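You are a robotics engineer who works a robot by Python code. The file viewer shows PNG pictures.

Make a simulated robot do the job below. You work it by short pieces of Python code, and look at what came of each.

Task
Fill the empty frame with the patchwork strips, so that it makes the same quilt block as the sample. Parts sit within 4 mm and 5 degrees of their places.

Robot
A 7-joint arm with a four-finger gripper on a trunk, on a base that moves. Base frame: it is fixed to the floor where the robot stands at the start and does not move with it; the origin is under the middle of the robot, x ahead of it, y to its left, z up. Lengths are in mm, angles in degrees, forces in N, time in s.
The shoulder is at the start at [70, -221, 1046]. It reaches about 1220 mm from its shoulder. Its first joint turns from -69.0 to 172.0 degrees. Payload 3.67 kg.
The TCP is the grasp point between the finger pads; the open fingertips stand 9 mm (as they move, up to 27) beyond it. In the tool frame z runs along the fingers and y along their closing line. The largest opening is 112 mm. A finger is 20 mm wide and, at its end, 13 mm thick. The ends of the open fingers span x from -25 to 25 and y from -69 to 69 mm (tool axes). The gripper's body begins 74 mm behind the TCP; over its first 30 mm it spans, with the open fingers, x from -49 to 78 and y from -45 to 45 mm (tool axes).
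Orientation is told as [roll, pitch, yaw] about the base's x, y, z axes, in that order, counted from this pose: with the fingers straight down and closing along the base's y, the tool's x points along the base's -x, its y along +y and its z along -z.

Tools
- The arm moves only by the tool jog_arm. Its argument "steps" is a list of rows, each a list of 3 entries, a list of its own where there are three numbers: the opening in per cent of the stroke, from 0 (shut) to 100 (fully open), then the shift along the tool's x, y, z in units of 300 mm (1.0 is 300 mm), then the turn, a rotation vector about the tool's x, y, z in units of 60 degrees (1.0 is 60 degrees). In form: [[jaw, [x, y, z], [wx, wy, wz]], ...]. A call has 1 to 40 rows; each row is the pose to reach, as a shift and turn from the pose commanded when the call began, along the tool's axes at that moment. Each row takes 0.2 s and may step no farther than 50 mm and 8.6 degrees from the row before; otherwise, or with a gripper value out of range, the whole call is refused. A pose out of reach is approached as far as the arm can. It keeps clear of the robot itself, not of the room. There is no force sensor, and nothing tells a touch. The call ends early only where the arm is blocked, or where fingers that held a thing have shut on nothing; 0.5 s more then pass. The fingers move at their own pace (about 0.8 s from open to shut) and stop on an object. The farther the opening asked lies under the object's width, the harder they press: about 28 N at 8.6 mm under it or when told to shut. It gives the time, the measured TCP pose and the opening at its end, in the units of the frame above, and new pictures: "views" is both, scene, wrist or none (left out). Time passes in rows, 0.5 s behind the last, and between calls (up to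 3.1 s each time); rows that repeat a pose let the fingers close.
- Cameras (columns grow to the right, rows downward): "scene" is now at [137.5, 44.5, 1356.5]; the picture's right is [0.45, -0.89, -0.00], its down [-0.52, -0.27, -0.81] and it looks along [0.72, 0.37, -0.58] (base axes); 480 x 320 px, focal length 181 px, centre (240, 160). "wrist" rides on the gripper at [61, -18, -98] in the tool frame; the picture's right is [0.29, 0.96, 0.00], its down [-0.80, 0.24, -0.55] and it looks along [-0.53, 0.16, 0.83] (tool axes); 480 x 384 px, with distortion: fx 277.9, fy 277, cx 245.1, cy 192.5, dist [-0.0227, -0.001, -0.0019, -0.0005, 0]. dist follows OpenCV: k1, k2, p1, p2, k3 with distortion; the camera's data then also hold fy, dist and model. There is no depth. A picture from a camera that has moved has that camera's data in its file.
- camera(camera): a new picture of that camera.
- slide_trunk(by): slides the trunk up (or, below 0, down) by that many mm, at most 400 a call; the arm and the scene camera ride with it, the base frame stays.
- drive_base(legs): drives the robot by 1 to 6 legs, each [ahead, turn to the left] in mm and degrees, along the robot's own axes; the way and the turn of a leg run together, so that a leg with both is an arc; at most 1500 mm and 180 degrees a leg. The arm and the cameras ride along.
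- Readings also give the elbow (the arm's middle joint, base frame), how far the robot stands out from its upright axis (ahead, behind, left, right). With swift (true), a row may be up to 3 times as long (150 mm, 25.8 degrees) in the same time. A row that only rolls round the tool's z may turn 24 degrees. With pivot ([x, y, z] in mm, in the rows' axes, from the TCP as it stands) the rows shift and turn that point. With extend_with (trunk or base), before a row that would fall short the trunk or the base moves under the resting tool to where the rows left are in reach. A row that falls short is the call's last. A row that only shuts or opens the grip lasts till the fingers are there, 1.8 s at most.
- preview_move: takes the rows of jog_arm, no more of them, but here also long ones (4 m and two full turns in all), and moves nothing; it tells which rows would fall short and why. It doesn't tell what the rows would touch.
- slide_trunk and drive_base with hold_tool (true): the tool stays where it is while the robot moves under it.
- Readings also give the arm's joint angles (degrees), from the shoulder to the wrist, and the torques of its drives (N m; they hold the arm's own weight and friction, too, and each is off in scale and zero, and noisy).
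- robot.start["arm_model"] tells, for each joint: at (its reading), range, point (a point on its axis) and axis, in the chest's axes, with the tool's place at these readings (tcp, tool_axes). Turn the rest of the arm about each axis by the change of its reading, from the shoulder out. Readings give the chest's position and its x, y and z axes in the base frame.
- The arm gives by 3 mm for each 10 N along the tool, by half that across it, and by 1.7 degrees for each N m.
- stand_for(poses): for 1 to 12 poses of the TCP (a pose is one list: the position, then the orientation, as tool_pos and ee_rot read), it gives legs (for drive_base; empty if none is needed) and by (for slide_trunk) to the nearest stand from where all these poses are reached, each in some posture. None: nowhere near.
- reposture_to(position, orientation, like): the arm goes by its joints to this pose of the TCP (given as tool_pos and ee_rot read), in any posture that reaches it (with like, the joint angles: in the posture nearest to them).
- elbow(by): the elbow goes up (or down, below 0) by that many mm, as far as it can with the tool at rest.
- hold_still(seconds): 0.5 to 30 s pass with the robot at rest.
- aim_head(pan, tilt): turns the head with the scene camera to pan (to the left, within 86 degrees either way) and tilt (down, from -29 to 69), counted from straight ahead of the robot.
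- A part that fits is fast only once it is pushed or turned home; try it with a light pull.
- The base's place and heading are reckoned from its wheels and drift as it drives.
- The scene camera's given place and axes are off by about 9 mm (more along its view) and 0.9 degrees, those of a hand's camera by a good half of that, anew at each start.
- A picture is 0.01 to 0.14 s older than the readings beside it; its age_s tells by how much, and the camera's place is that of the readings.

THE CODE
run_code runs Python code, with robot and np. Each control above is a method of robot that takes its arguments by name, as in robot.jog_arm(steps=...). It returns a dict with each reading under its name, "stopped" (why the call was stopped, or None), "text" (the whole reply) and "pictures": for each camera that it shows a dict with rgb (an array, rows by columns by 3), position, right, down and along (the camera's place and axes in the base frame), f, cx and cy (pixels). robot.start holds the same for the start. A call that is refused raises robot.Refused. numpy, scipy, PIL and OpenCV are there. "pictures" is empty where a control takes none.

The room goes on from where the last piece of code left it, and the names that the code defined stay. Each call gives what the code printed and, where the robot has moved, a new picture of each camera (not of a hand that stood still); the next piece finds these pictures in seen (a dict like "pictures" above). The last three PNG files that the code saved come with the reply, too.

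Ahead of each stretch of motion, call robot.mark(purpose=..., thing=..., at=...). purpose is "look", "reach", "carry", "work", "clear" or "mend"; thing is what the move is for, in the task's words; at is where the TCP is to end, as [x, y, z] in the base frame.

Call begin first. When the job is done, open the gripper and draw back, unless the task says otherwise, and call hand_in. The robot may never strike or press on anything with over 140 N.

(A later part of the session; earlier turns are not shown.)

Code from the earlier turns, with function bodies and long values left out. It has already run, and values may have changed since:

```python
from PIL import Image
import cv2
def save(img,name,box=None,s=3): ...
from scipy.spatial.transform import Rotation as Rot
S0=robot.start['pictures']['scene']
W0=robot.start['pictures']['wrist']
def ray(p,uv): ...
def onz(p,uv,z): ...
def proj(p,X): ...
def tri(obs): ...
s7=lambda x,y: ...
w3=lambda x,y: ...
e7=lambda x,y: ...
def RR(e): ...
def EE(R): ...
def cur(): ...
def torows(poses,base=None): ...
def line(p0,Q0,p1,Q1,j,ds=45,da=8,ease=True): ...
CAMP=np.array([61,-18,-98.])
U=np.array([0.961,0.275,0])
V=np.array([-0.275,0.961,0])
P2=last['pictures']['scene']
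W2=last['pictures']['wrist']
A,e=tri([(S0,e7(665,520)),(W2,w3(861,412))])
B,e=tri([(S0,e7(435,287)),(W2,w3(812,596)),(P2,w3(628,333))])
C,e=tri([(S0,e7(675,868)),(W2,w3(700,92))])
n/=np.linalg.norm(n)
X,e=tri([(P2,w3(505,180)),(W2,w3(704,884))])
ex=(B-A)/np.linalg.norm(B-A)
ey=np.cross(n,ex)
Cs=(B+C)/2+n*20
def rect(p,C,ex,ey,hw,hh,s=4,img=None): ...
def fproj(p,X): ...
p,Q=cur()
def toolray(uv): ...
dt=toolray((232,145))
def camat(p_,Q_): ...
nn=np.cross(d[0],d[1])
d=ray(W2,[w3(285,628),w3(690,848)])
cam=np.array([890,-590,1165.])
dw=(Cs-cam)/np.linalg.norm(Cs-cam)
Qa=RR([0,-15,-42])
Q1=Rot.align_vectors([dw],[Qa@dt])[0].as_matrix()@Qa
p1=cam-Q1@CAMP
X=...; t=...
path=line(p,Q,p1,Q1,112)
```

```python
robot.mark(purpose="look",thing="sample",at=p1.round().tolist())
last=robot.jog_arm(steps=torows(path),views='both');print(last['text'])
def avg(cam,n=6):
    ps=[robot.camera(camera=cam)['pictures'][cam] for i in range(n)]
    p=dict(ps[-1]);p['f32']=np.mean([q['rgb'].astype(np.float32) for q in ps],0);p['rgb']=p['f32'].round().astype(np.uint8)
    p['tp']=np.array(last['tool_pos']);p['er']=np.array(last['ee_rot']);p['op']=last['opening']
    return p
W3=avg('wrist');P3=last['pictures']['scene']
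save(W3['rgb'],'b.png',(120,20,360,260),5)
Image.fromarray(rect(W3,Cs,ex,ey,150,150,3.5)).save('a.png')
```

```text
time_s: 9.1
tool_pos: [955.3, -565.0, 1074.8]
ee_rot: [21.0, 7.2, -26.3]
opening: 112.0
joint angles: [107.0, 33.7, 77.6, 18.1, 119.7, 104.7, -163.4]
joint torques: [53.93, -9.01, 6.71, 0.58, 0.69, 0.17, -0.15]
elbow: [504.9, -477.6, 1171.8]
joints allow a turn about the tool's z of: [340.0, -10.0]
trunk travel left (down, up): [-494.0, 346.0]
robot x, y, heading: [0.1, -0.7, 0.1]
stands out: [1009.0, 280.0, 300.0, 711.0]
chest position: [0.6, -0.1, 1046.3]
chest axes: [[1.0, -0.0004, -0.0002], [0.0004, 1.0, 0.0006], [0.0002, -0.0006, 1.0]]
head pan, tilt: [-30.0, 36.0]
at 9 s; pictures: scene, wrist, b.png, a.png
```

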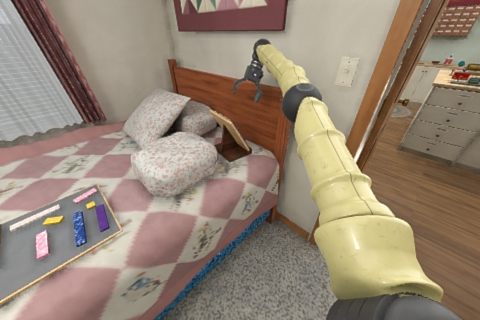

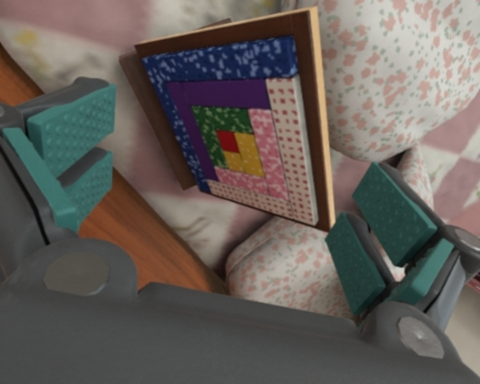

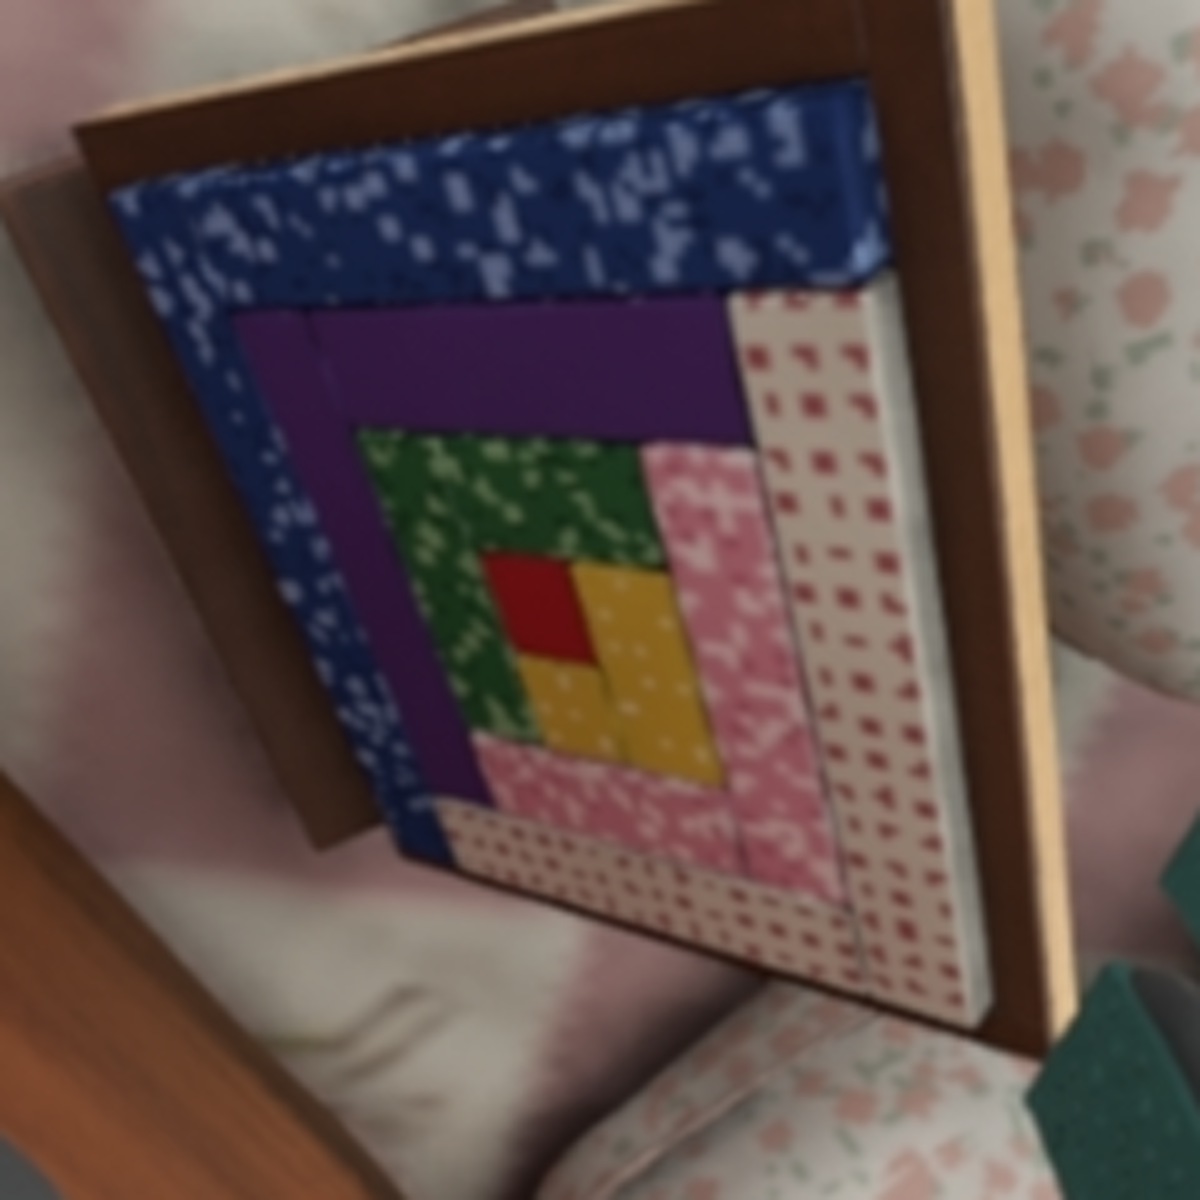

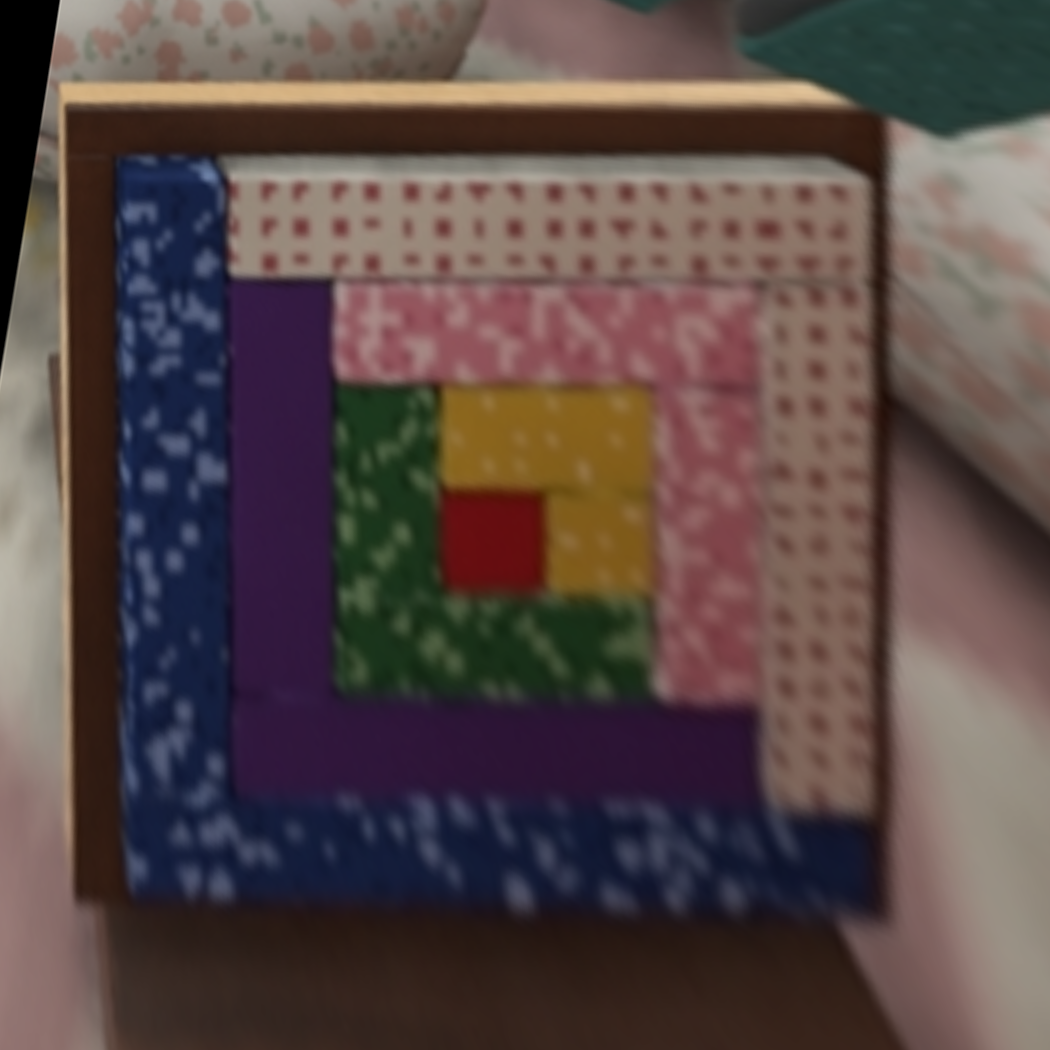

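```python
def Rz(a): return Rot.from_euler('z',a,degrees=True).as_matrix()
base=np.array([38,217,0.]);hd=80
Qe=RR([0,0,16]);look=900*U+400*V+[0,0,745]
dw=Qe@dt;cam=look+dw*(1170-745)/dw[2];pe=cam-Qe@CAMP;print(pe)
p1=Rz(-hd)@(pe-base);Q1=Rz(-hd)@Qe;print(p1,EE(Q1),p1@V)
p,Q=cur();path=line(p,Q,p1,Q1,112);print(robot.preview_move(steps=torows(path))['text'])
# finger corners as a check of the hand camera's mount
F=np.array([[x,y,9] for y in(-56,56) for x in(25,5,-5,-25)],float)
uv=fproj(W3,p+F@Q.T);print(uv)
im=cv2.resize(W3['rgb'],None,fx=3,fy=3,interpolation=cv2.INTER_CUBIC)
for a in uv: cv2.circle(im,tuple(np.round((a+.5)*3-.5).astype(int).tolist()),3,(255,0,0),-1)
Image.fromarray(im).save('a.png')
for W,rr in((W0,robot.start),(W3,last)):
    Q_=RR(rr['ee_rot']);print(Q_.T@(W['position']-rr['tool_pos']),[(Q_.T@W[k]).round(4).tolist() for k in('right','down','along')])
```

```text
[ 637.55  583.19 1072.  ]
[ 464.74 -526.86 1072.  ] [  0.   0. -64.] -634.1119329418452
would fall short: row 12 (row 12: joint 6 at its end (1 is at the shoulder); short by 17.0 mm and 1.0 degrees; another posture of the arm reaches the last pose; with extend_with the robot looks for a place from which the rows are in reach)
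[[124.47  87.88]
 [121.53 136.61]
 [120.31 157.76]
 [118.25 194.84]
 [388.99 164.78]
 [365.43 200.69]
 [354.96 216.57]
 [336.2  244.88]]
[ 61.26 -20.44 -96.54] [[0.2877, 0.9577, 0.0007], [-0.7965, 0.2397, -0.5551], [-0.5318, 0.1592, 0.8319]]
[ 60.93 -20.35 -97.71] [[0.2873, 0.9578, -0.0015], [-0.7985, 0.2388, -0.5526], [-0.529, 0.1599, 0.8335]]
at 9 s; pictures: scene, wrist, a.png
```

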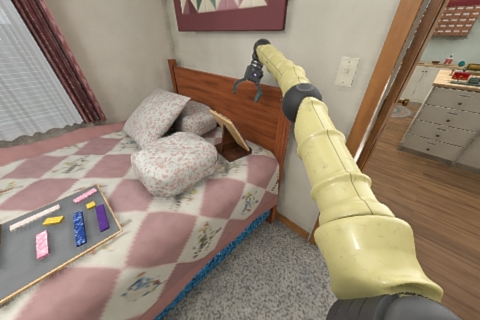

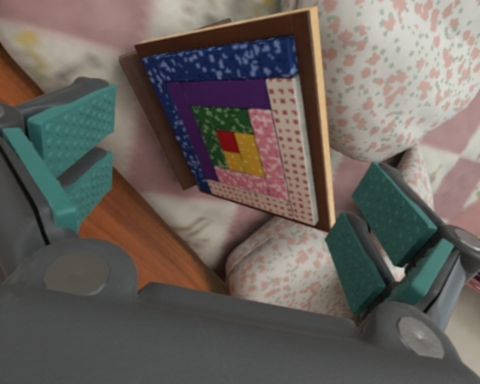

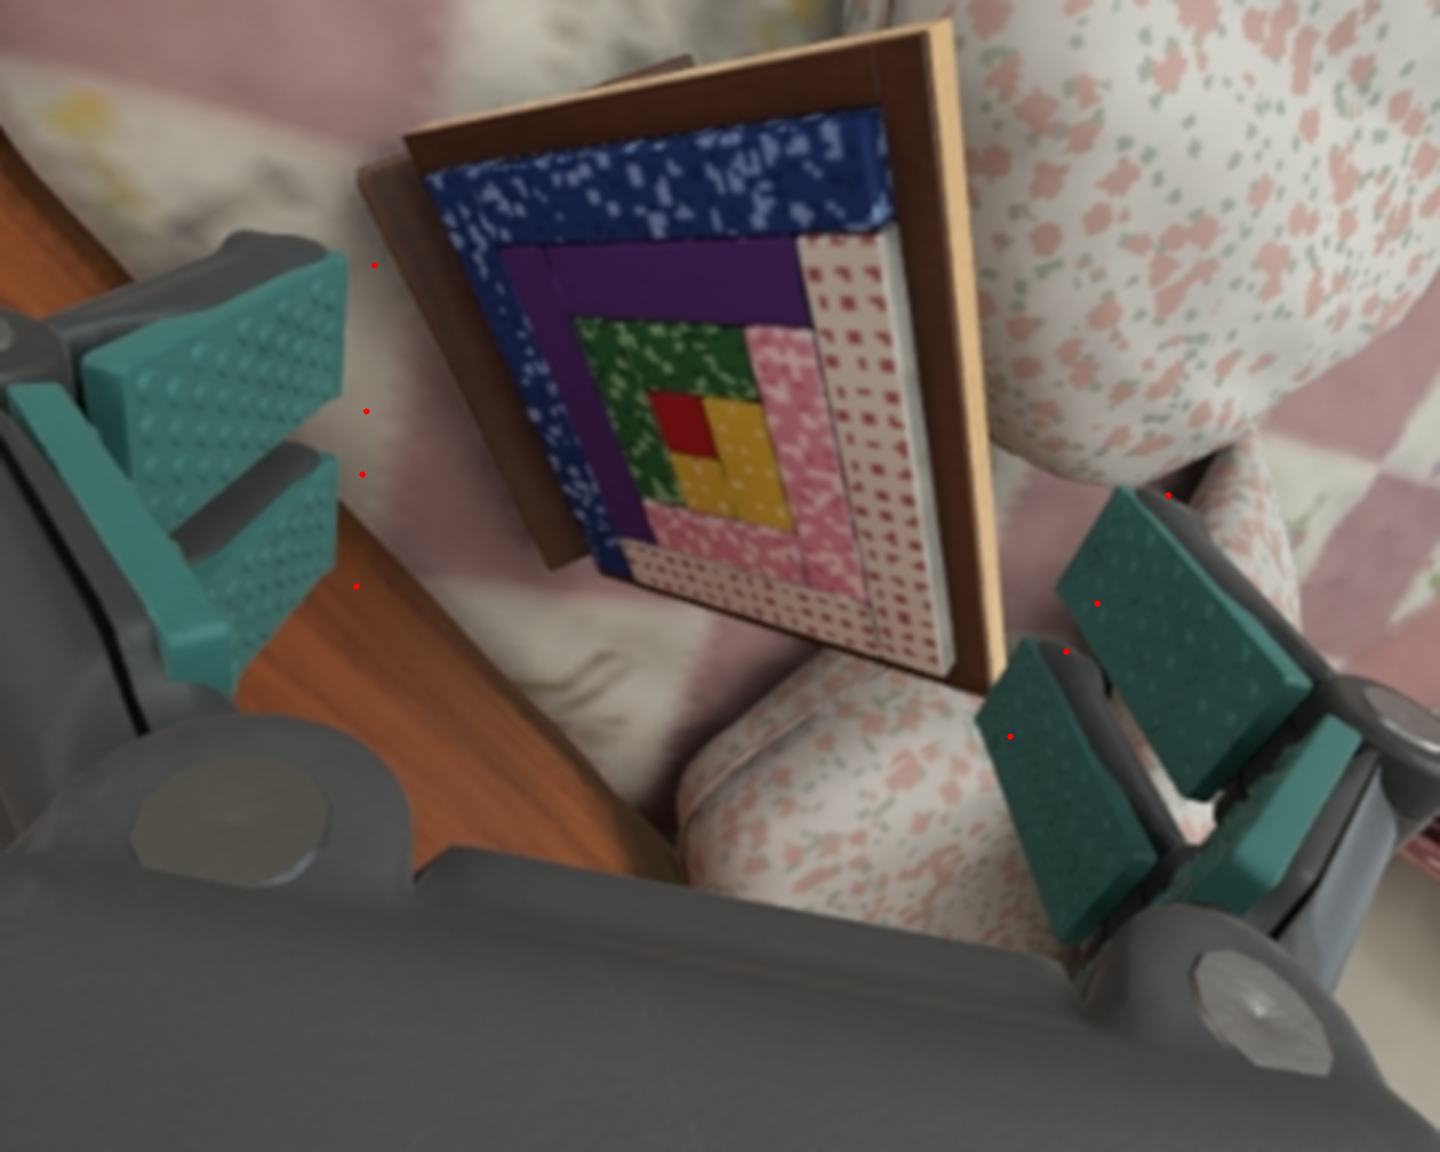

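```python
Qe=RR([0,-8,10]);look=890*U+410*V+[0,0,745]
dw=Qe@dt;cam=look+dw*(1140-745)/dw[2];pe=cam-Qe@CAMP;print(pe)
print(fproj(camat(pe,Qe),[u*U+v*V+[0,0,745] for u,v in[(720,650),(1060,650),(840,255),(1075,255),(720,255)]]))
p1=Rz(-hd)@(pe-base);Q1=Rz(-hd)@Qe;print(p1,EE(Q1),p1@V)
p,Q=cur();path=line(p,Q,p1,Q1,112);print(robot.preview_move(steps=torows(path))['text'])
print(tri([(S0,w3(1050,437)),(P2,w3(530,398))]))
```

```text
[ 577.02  594.86 1051.44]
[[428.8   72.13]
 [331.83 232.79]
 [136.71  98.82]
 [144.92 208.07]
 [130.3    5.53]]
[ 465.72 -465.22 1051.44] [  0.  -8. -70.] -575.1463295728007
every row is in reach
(array([-4416.36,   677.27,  3609.41]), [array([-0.7, -1.2]), array([1.1, 0.7])])
at 9 s; pictures: scene, wrist
```

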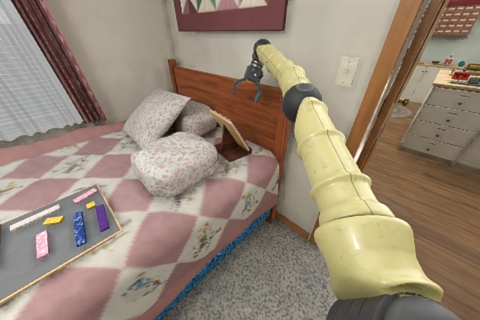

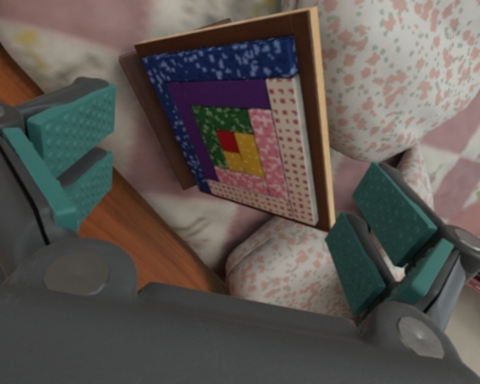

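```python
robot.mark(purpose="clear",thing="sample",at=p1.round().tolist())
last=robot.jog_arm(steps=torows(path));print(last['text'])
robot.mark(purpose="reach",thing="patchwork strips",at=pe.round().tolist())
last=robot.drive_base(legs=[[0,80]]);print(last['text'])
P4=last['pictures']['scene'];W4=avg('wrist')
save(P4['rgb'],'a.png',None,3);save(W4['rgb'],'b.png',None,3)
```

```text
time_s: 12.2
tool_pos: [466.3, -466.1, 1049.5]
ee_rot: [0.4, -8.2, -69.9]
opening: 112.0
joint angles: [136.2, 86.1, 73.5, 129.6, 103.8, 113.7, -66.2]
joint torques: [16.37, -24.68, 13.17, -2.5, -0.13, 0.17, -0.09]
elbow: [125.3, -737.5, 1090.5]
joints allow a turn about the tool's z of: [230.0, -100.0]
trunk travel left (down, up): [-494.0, 346.0]
robot x, y, heading: [0.2, -0.7, 0.1]
stands out: [545.0, 280.0, 300.0, 823.0]
chest position: [0.6, -0.3, 1046.1]
chest axes: [[1.0, 0.0001, -0.0002], [-0.0001, 1.0, 0.0008], [0.0002, -0.0008, 1.0]]
head pan, tilt: [-30.0, 36.0]
time_s: 15.9
tool_pos: [520.2, 404.7, 1049.8]
ee_rot: [0.1, -8.1, 13.0]
opening: 112.0
joint angles: [136.2, 86.0, 73.4, 129.5, 103.9, 113.8, -66.2]
joint torques: [18.49, -22.98, 13.96, -2.05, -0.13, 0.24, -0.11]
elbow: [746.5, 35.6, 1092.0]
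trunk travel left (down, up): [-494.0, 346.0]
robot x, y, heading: [-2.0, 1.2, 83.0]
stands out: [546.0, 280.0, 300.0, 822.0]
chest position: [0.6, 0.4, 1045.3]
chest axes: [[0.1244, 0.9922, -0.0002], [-0.9922, 0.1244, 0.0006], [0.0006, 0.0001, 1.0]]
head pan, tilt: [-30.0, 36.0]
at 16 s; pictures: scene, wrist, a.png, b.png
```

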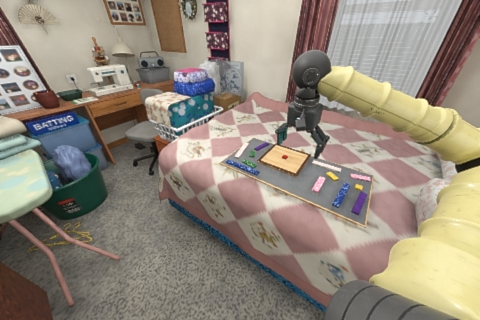

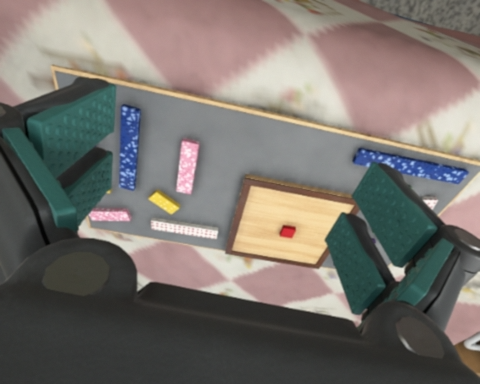

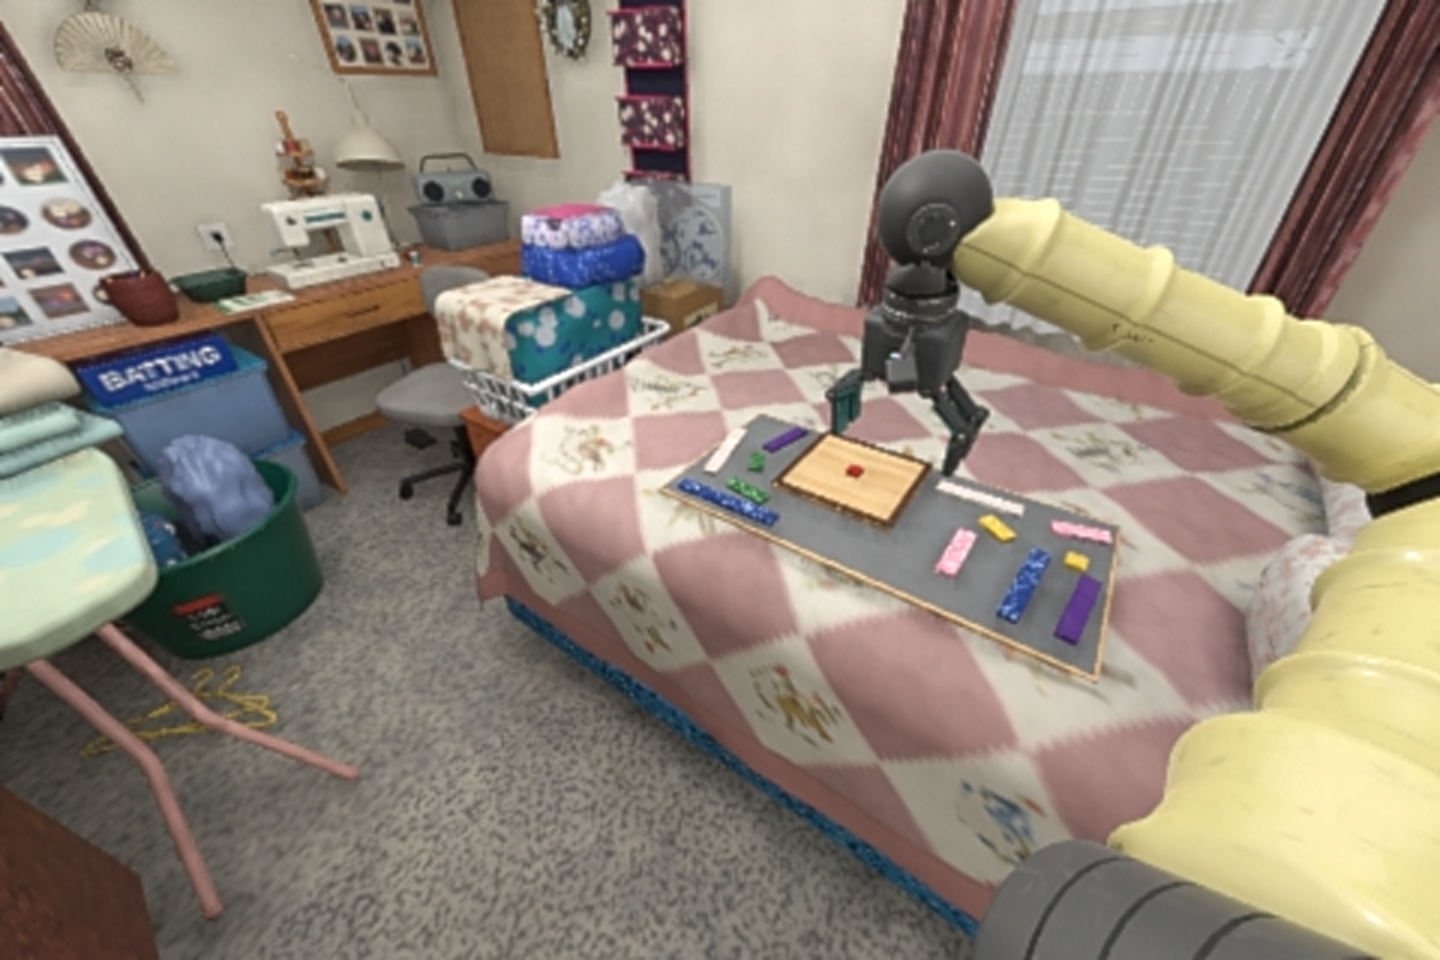

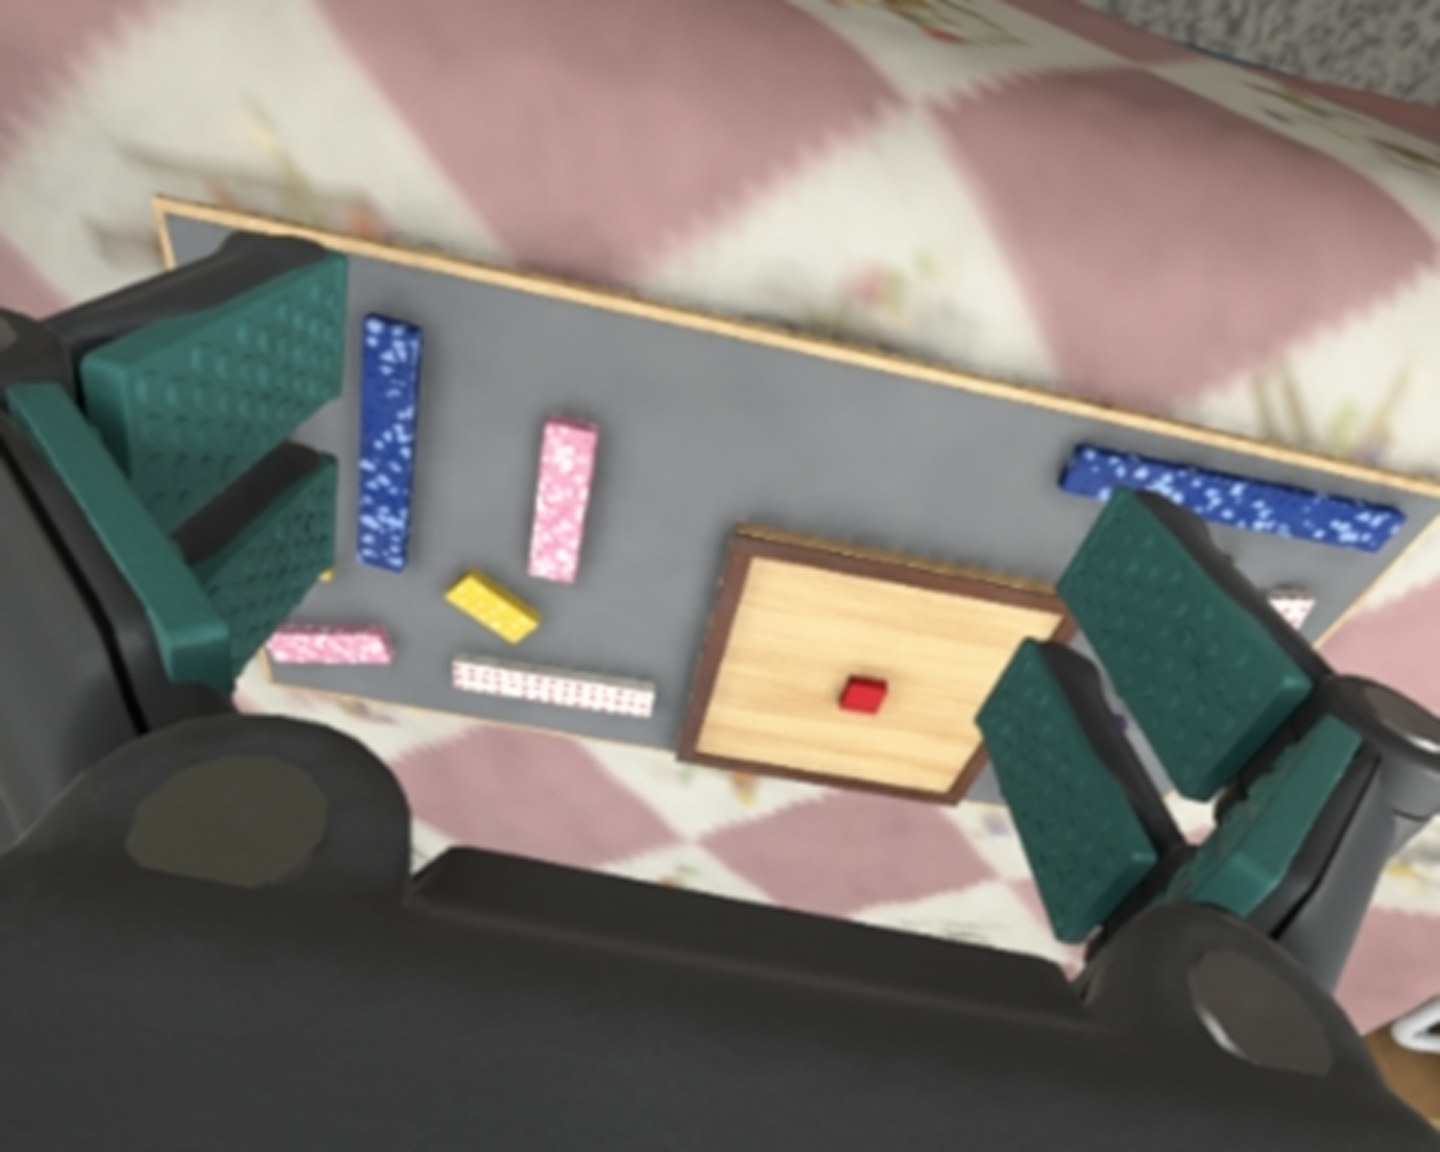

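```python
print(onz(P4,[w3(215,918),w3(358,775)],0))
last=robot.drive_base(legs=[[220,-4]]);print(last['text'])
P5=avg('scene');W5=avg('wrist')
save(P5['rgb'],'a.png',None,3);save(W5['rgb'],'b.png',None,3)
```

```text
[[-520.99 1034.97    0.  ]
 [-242.65 1175.61    0.  ]]
time_s: 17.8
tool_pos: [583.4, 583.3, 1049.9]
ee_rot: [0.2, -8.2, 8.9]
opening: 112.0
joint angles: [136.2, 86.0, 73.4, 129.5, 103.9, 113.7, -66.2]
joint torques: [16.54, -24.52, 14.05, -3.19, 0.04, 0.13, -0.07]
elbow: [782.9, 196.5, 1088.8]
trunk travel left (down, up): [-494.0, 346.0]
robot x, y, heading: [37.7, 217.5, 78.8]
stands out: [546.0, 280.0, 300.0, 822.0]
chest position: [36.6, 215.3, 1045.1]
chest axes: [[0.1948, 0.9808, -0.0005], [-0.9808, 0.1948, 0.0009], [0.001, 0.0003, 1.0]]
head pan, tilt: [-30.0, 36.0]
at 18 s; pictures: scene, wrist, a.png, b.png
```

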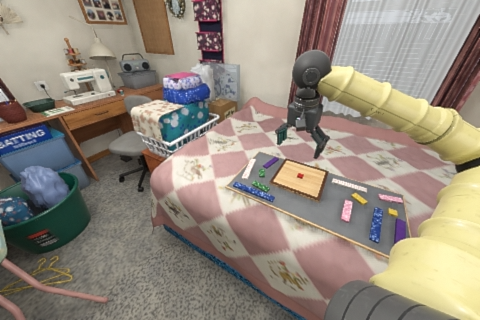

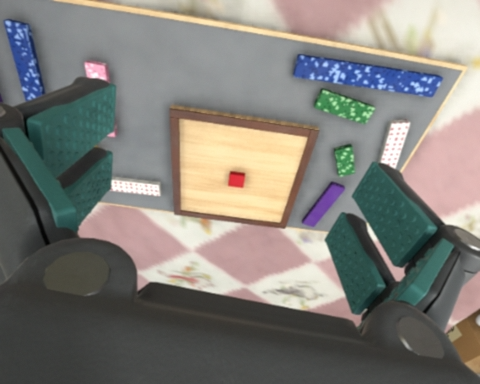

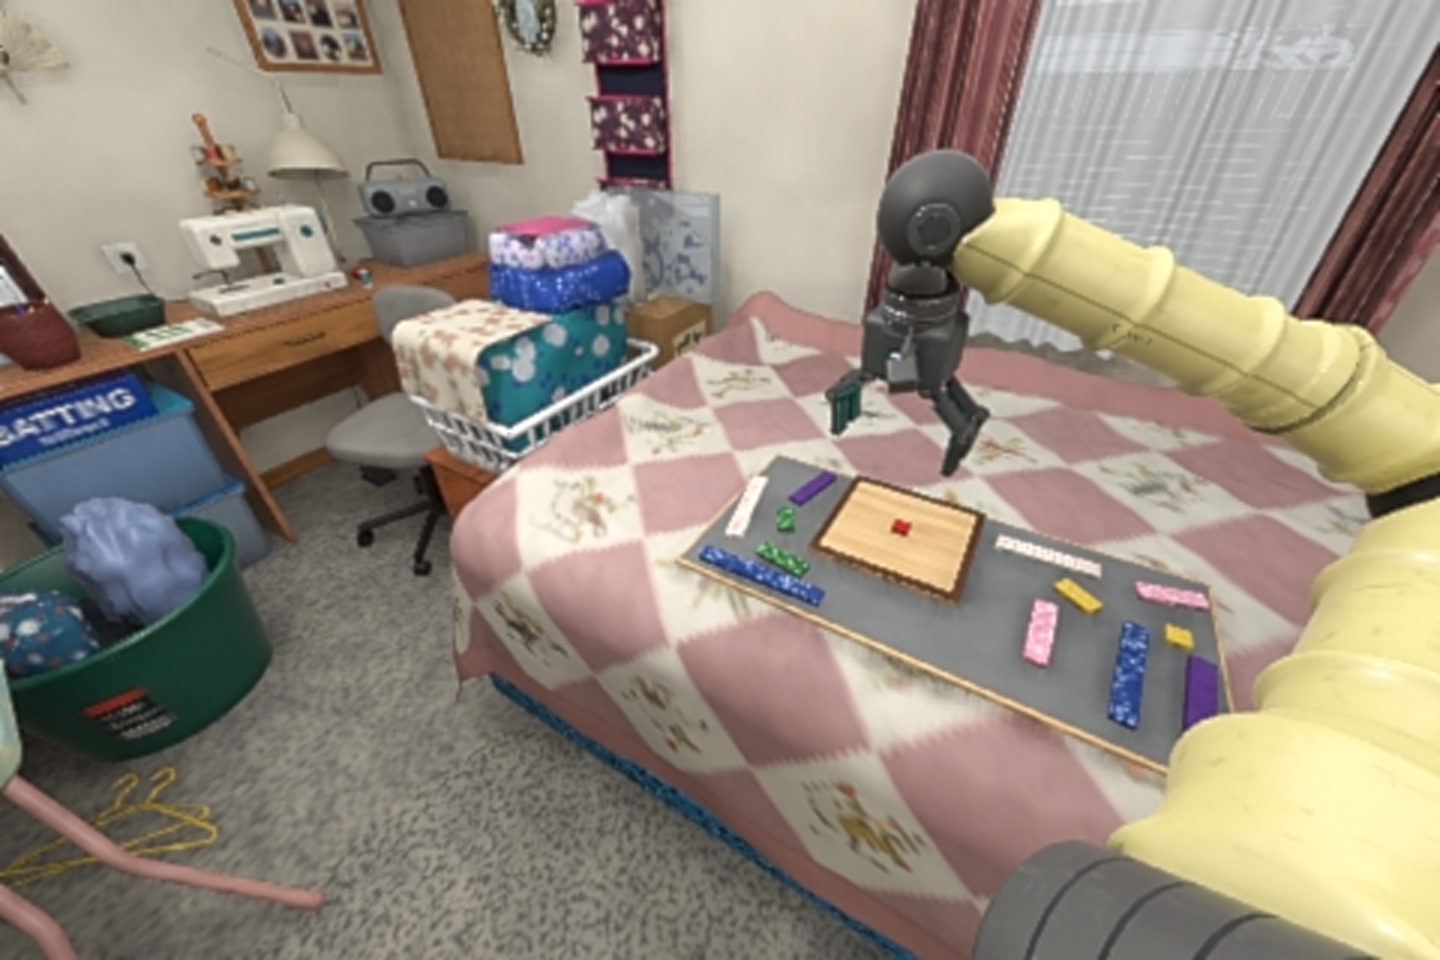

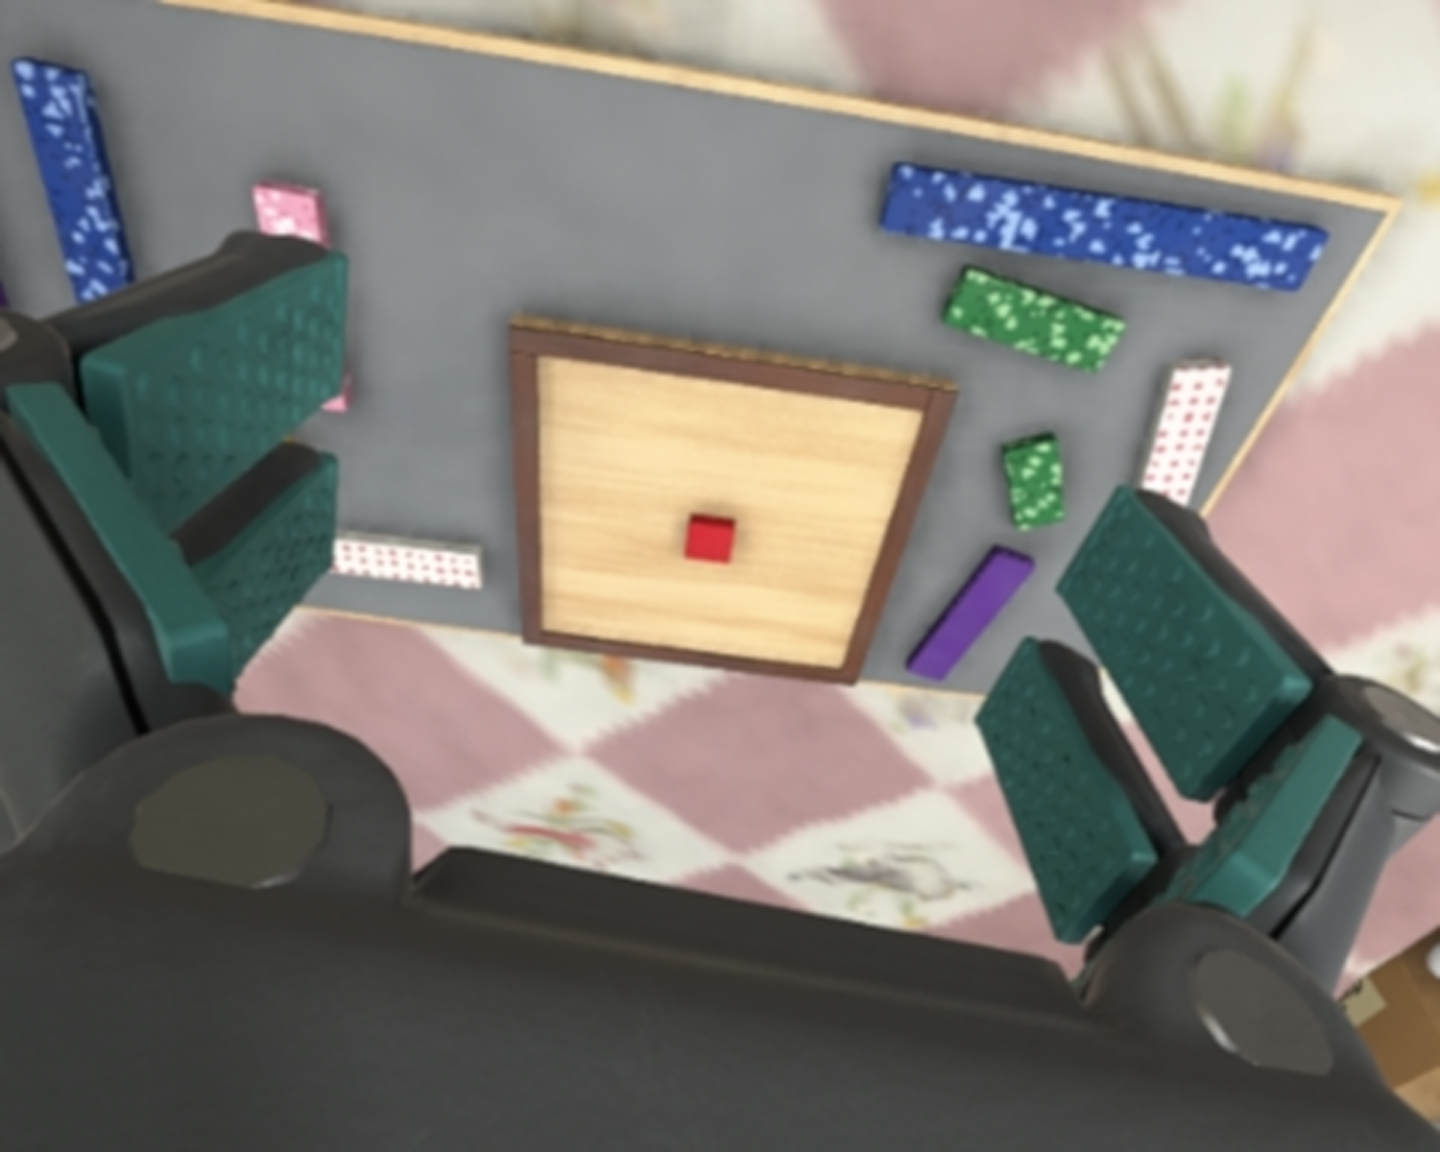

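```python
def zoom(img,box,s=10,grid=10):
    im=cv2.resize(np.ascontiguousarray(img[box[1]:box[3],box[0]:box[2]]),None,fx=s,fy=s,interpolation=cv2.INTER_CUBIC)
    for x in range(-(-box[0]//grid)*grid,box[2],grid):
        X=int((x-box[0]+.5)*s);cv2.line(im,(X,0),(X,8),(0,255,255),1);cv2.putText(im,str(x),(X-12,20),0,.4,(0,255,255),1)
    for y in range(-(-box[1]//grid)*grid,box[3],grid):
        Y=int((y-box[1]+.5)*s);cv2.line(im,(0,Y),(8,Y),(0,255,255),1);cv2.putText(im,str(y),(10,Y+4),0,.4,(0,255,255),1)
    return im
def unz(box,s,*pts): return np.array([[box[0]+(x+.5)/s-.5,box[1]+(y+.5)/s-.5] for x,y in pts])
Image.fromarray(np.hstack([zoom(W0['rgb'],(20,70,130,240),6),zoom(W0['rgb'],(315,150,445,320),6)])).save('a.png')
Image.fromarray(zoom(W5['rgb'],(160,95,330,240),8)).save('b.png')
```

```text
at 18 s; pictures: a.png, b.png
```

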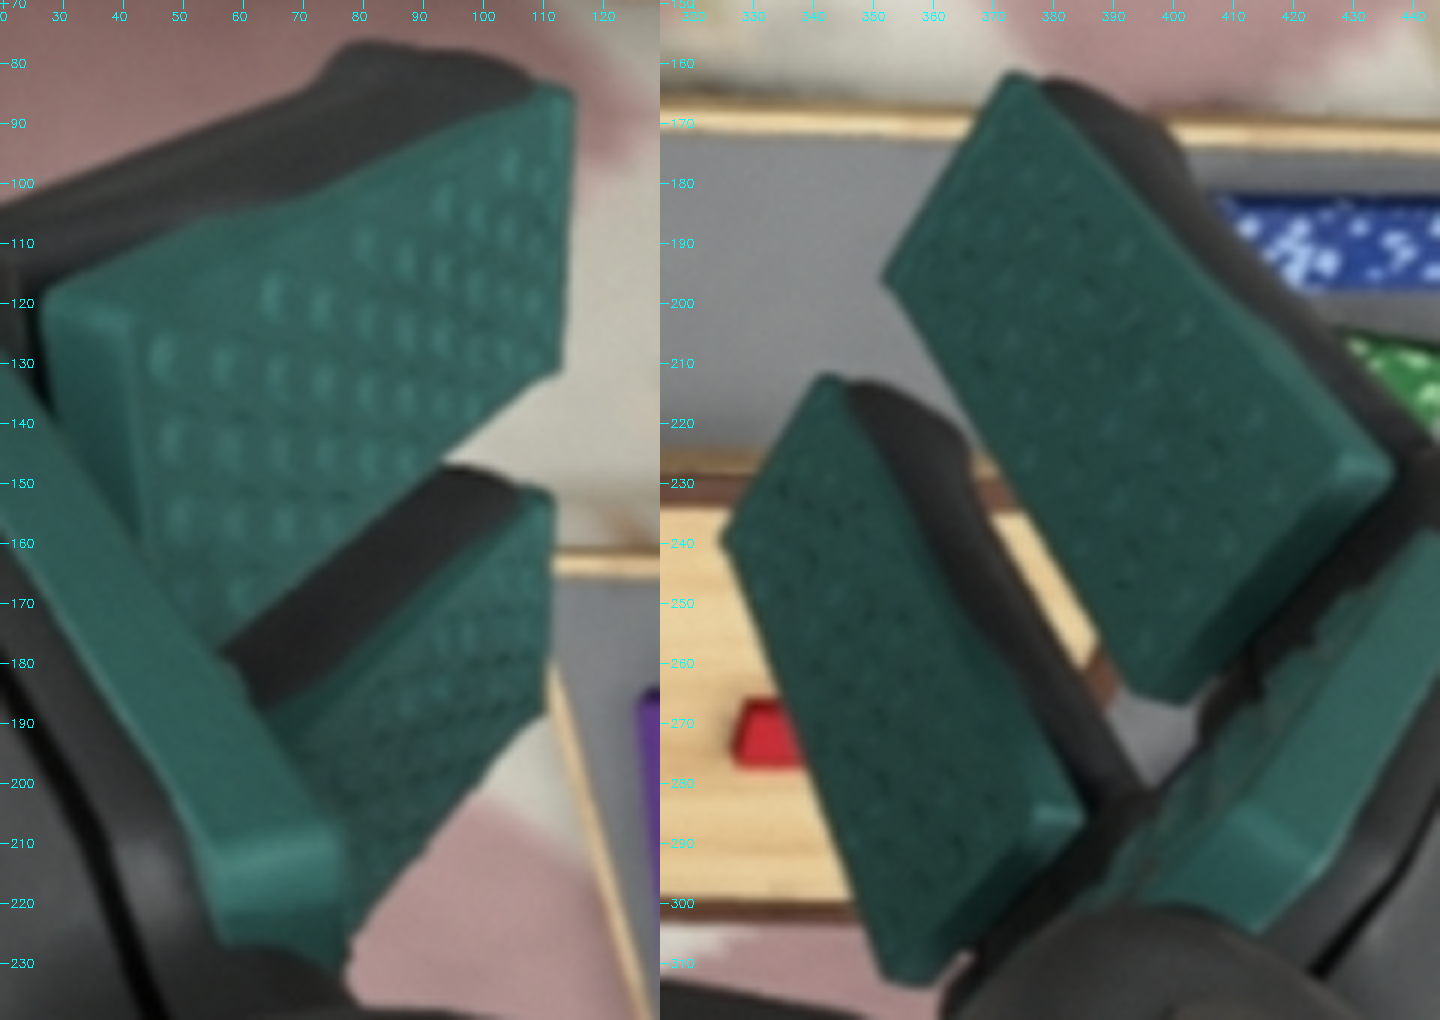

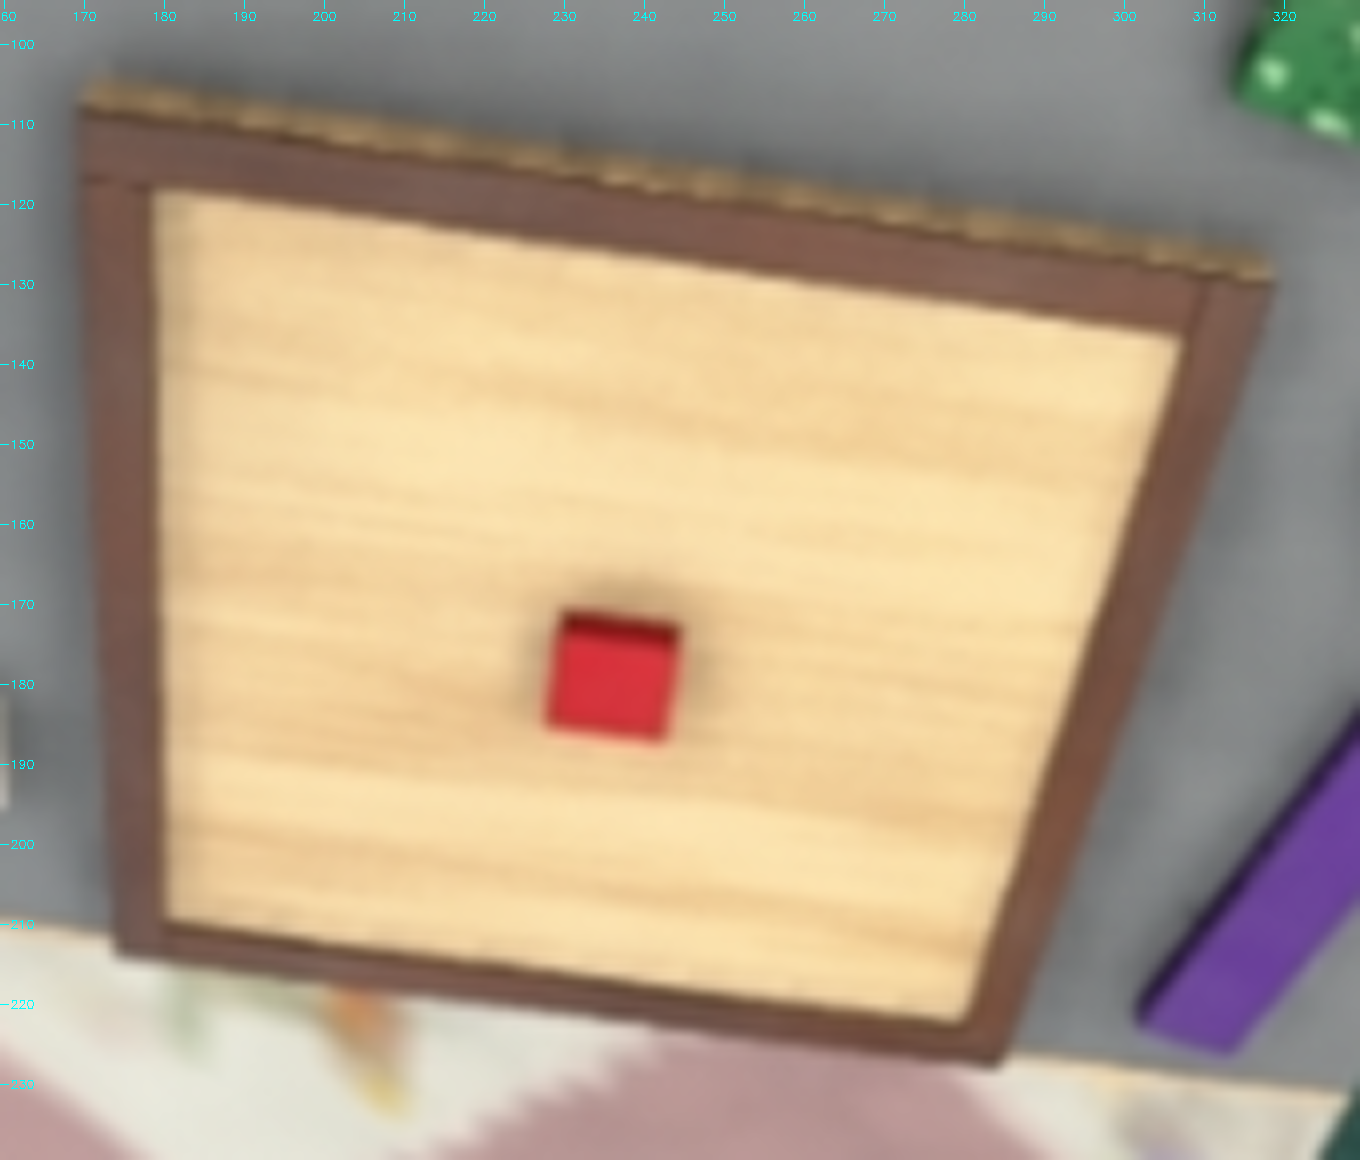

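```python
from scipy.optimize import least_squares
fc=np.vstack([unz((20,70),6,(577,88),(563,373),(557,493),(548,712)),unz((315,150),6,(350,66),(219,279),(162,371),(56,541))])
Q_=RR(robot.start['ee_rot']);Rc0=Rot.from_matrix(np.stack([Q_.T@W0[k] for k in('right','down','along')],1)).as_matrix();tc0=np.array([61.1,-20.4,-97.1])
W0['tp']=np.array(robot.start['tool_pos']);W0['er']=np.array(robot.start['ee_rot'])
for W in(W3,W4,W5):
    Q_=RR(W['er']);print(Q_.T@(W['position']-W['tp']),Rot.from_matrix(np.stack([Q_.T@W[k] for k in('right','down','along')],1)@Rc0.T).as_rotvec(degrees=True))
def mk(p_,Q_,he,img=None):
    Rc=Q_@Rot.from_rotvec(he[3:6],degrees=True).as_matrix()@Rc0
    return dict(position=p_+Q_@(tc0+he[:3]),right=Rc[:,0],down=Rc[:,1],along=Rc[:,2],f=277.9,fy=277.,cx=245.1,cy=192.5,dist=W0['dist'],rgb=img)
def res(x):
    F=np.array([[a,y*(56+x[8]),9] for y in(-1,1) for a in(25+x[6],5+x[7],-5-x[7],-25-x[6])],float)
    return np.r_[(fproj(mk(np.zeros(3),np.eye(3),x),F)-fc).ravel()/.4,x[:3]/5,x[3:6]/.5,x[6:8]/.5,x[8]/.4]
s=least_squares(res,np.zeros(9));print(s.x,s.fun[:16]*.4,np.sqrt(np.diag(np.linalg.inv(s.jac.T@s.jac))))
HE=s.x[:6].copy()
def CW(W,he=None): return mk(W['tp'],RR(W['er']),HE if he is None else he,W['rgb'])
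fi5=unz((160,95),8,(151,187),(1184,338),(966,1023),(165,917))
w3=lambda x,y:((x+.5)/3-.5,(y+.5)/3-.5)
for a,b in((fi5[0],w3(751,556)),(fi5[2],w3(946,788)),(fi5[3],w3(695,750)),(unz((160,95),8,(612,688))[0],w3(863,698))):
    print(tri([(CW(W5),a),(CW(W4),b)]))
```

```text
[ 60.93 -20.35 -97.71] [-0.07  0.2   0.02]
[ 62.62 -19.15 -98.64] [ 0.03 -0.1  -0.07]
[ 60.41 -20.98 -98.9 ] [ 0.06  0.13 -0.03]
[ 1.16  5.65 -5.28  0.31  0.21 -0.23 -0.04 -0.13 -0.05] [-0.04 -0.07 -0.01 -0.05  0.07  0.06 -0.02  0.15  0.12  0.13 -0.04  0.05 -0.05 -0.04 -0.   -0.23] [0.75 0.81 0.84 0.28 0.32 0.14 0.2  0.11 0.37]
(array([746.72, 532.86, 735.73]), [array([ 0.1, -0.2]), array([-0.1,  0.1])])
(array([887.84, 804.82, 726.96]), [array([ 0.5, -0.8]), array([-0.5,  0.6])])
(array([942.08, 595.81, 738.17]), [array([ 0.3, -0.4]), array([-0.2,  0.4])])
(array([813.22, 665.45, 744.85]), [array([ 0.3, -0.5]), array([-0.3,  0.4])])
at 18 s; pictures: none, as the robot has not moved
```

```python
for z in(730,735,740,745):
    X=onz(CW(W5),fi5,z);d=np.roll(X,-1,0)-X
    print(z,X.mean(0),np.linalg.norm(d,axis=1),np.degrees(np.arctan2(d[:,1],d[:,0])))
a=np.radians(18.);U=np.array([np.cos(a),np.sin(a),0]);V=np.array([-np.sin(a),np.cos(a),0]);Z=np.array([0,0,1.])
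def topview(c,u,v,z,hw,hh,s): return rect(c,u*U+v*V+z*Z,-V,U,hw,hh,s)
Image.fromarray(topview(CW(W5),900,300,738,400,220,1.8)).save('a.png')
Image.fromarray(topview(P5,900,300,738,400,220,1.8)).save('b.png')
```

```text
730 [818.91 667.11 730.  ] [214.17 213.46 216.63 211.81] [ 107.78   18.25  -72.65 -162.41]
735 [815.16 665.77 735.  ] [211.57 210.87 214.   209.24] [ 107.78   18.25  -72.65 -162.41]
740 [811.42 664.43 740.  ] [208.97 208.28 211.37 206.68] [ 107.78   18.25  -72.65 -162.41]
745 [807.68 663.09 745.  ] [206.37 205.69 208.75 204.11] [ 107.78   18.25  -72.65 -162.41]
at 18 s; pictures: a.png, b.png
```

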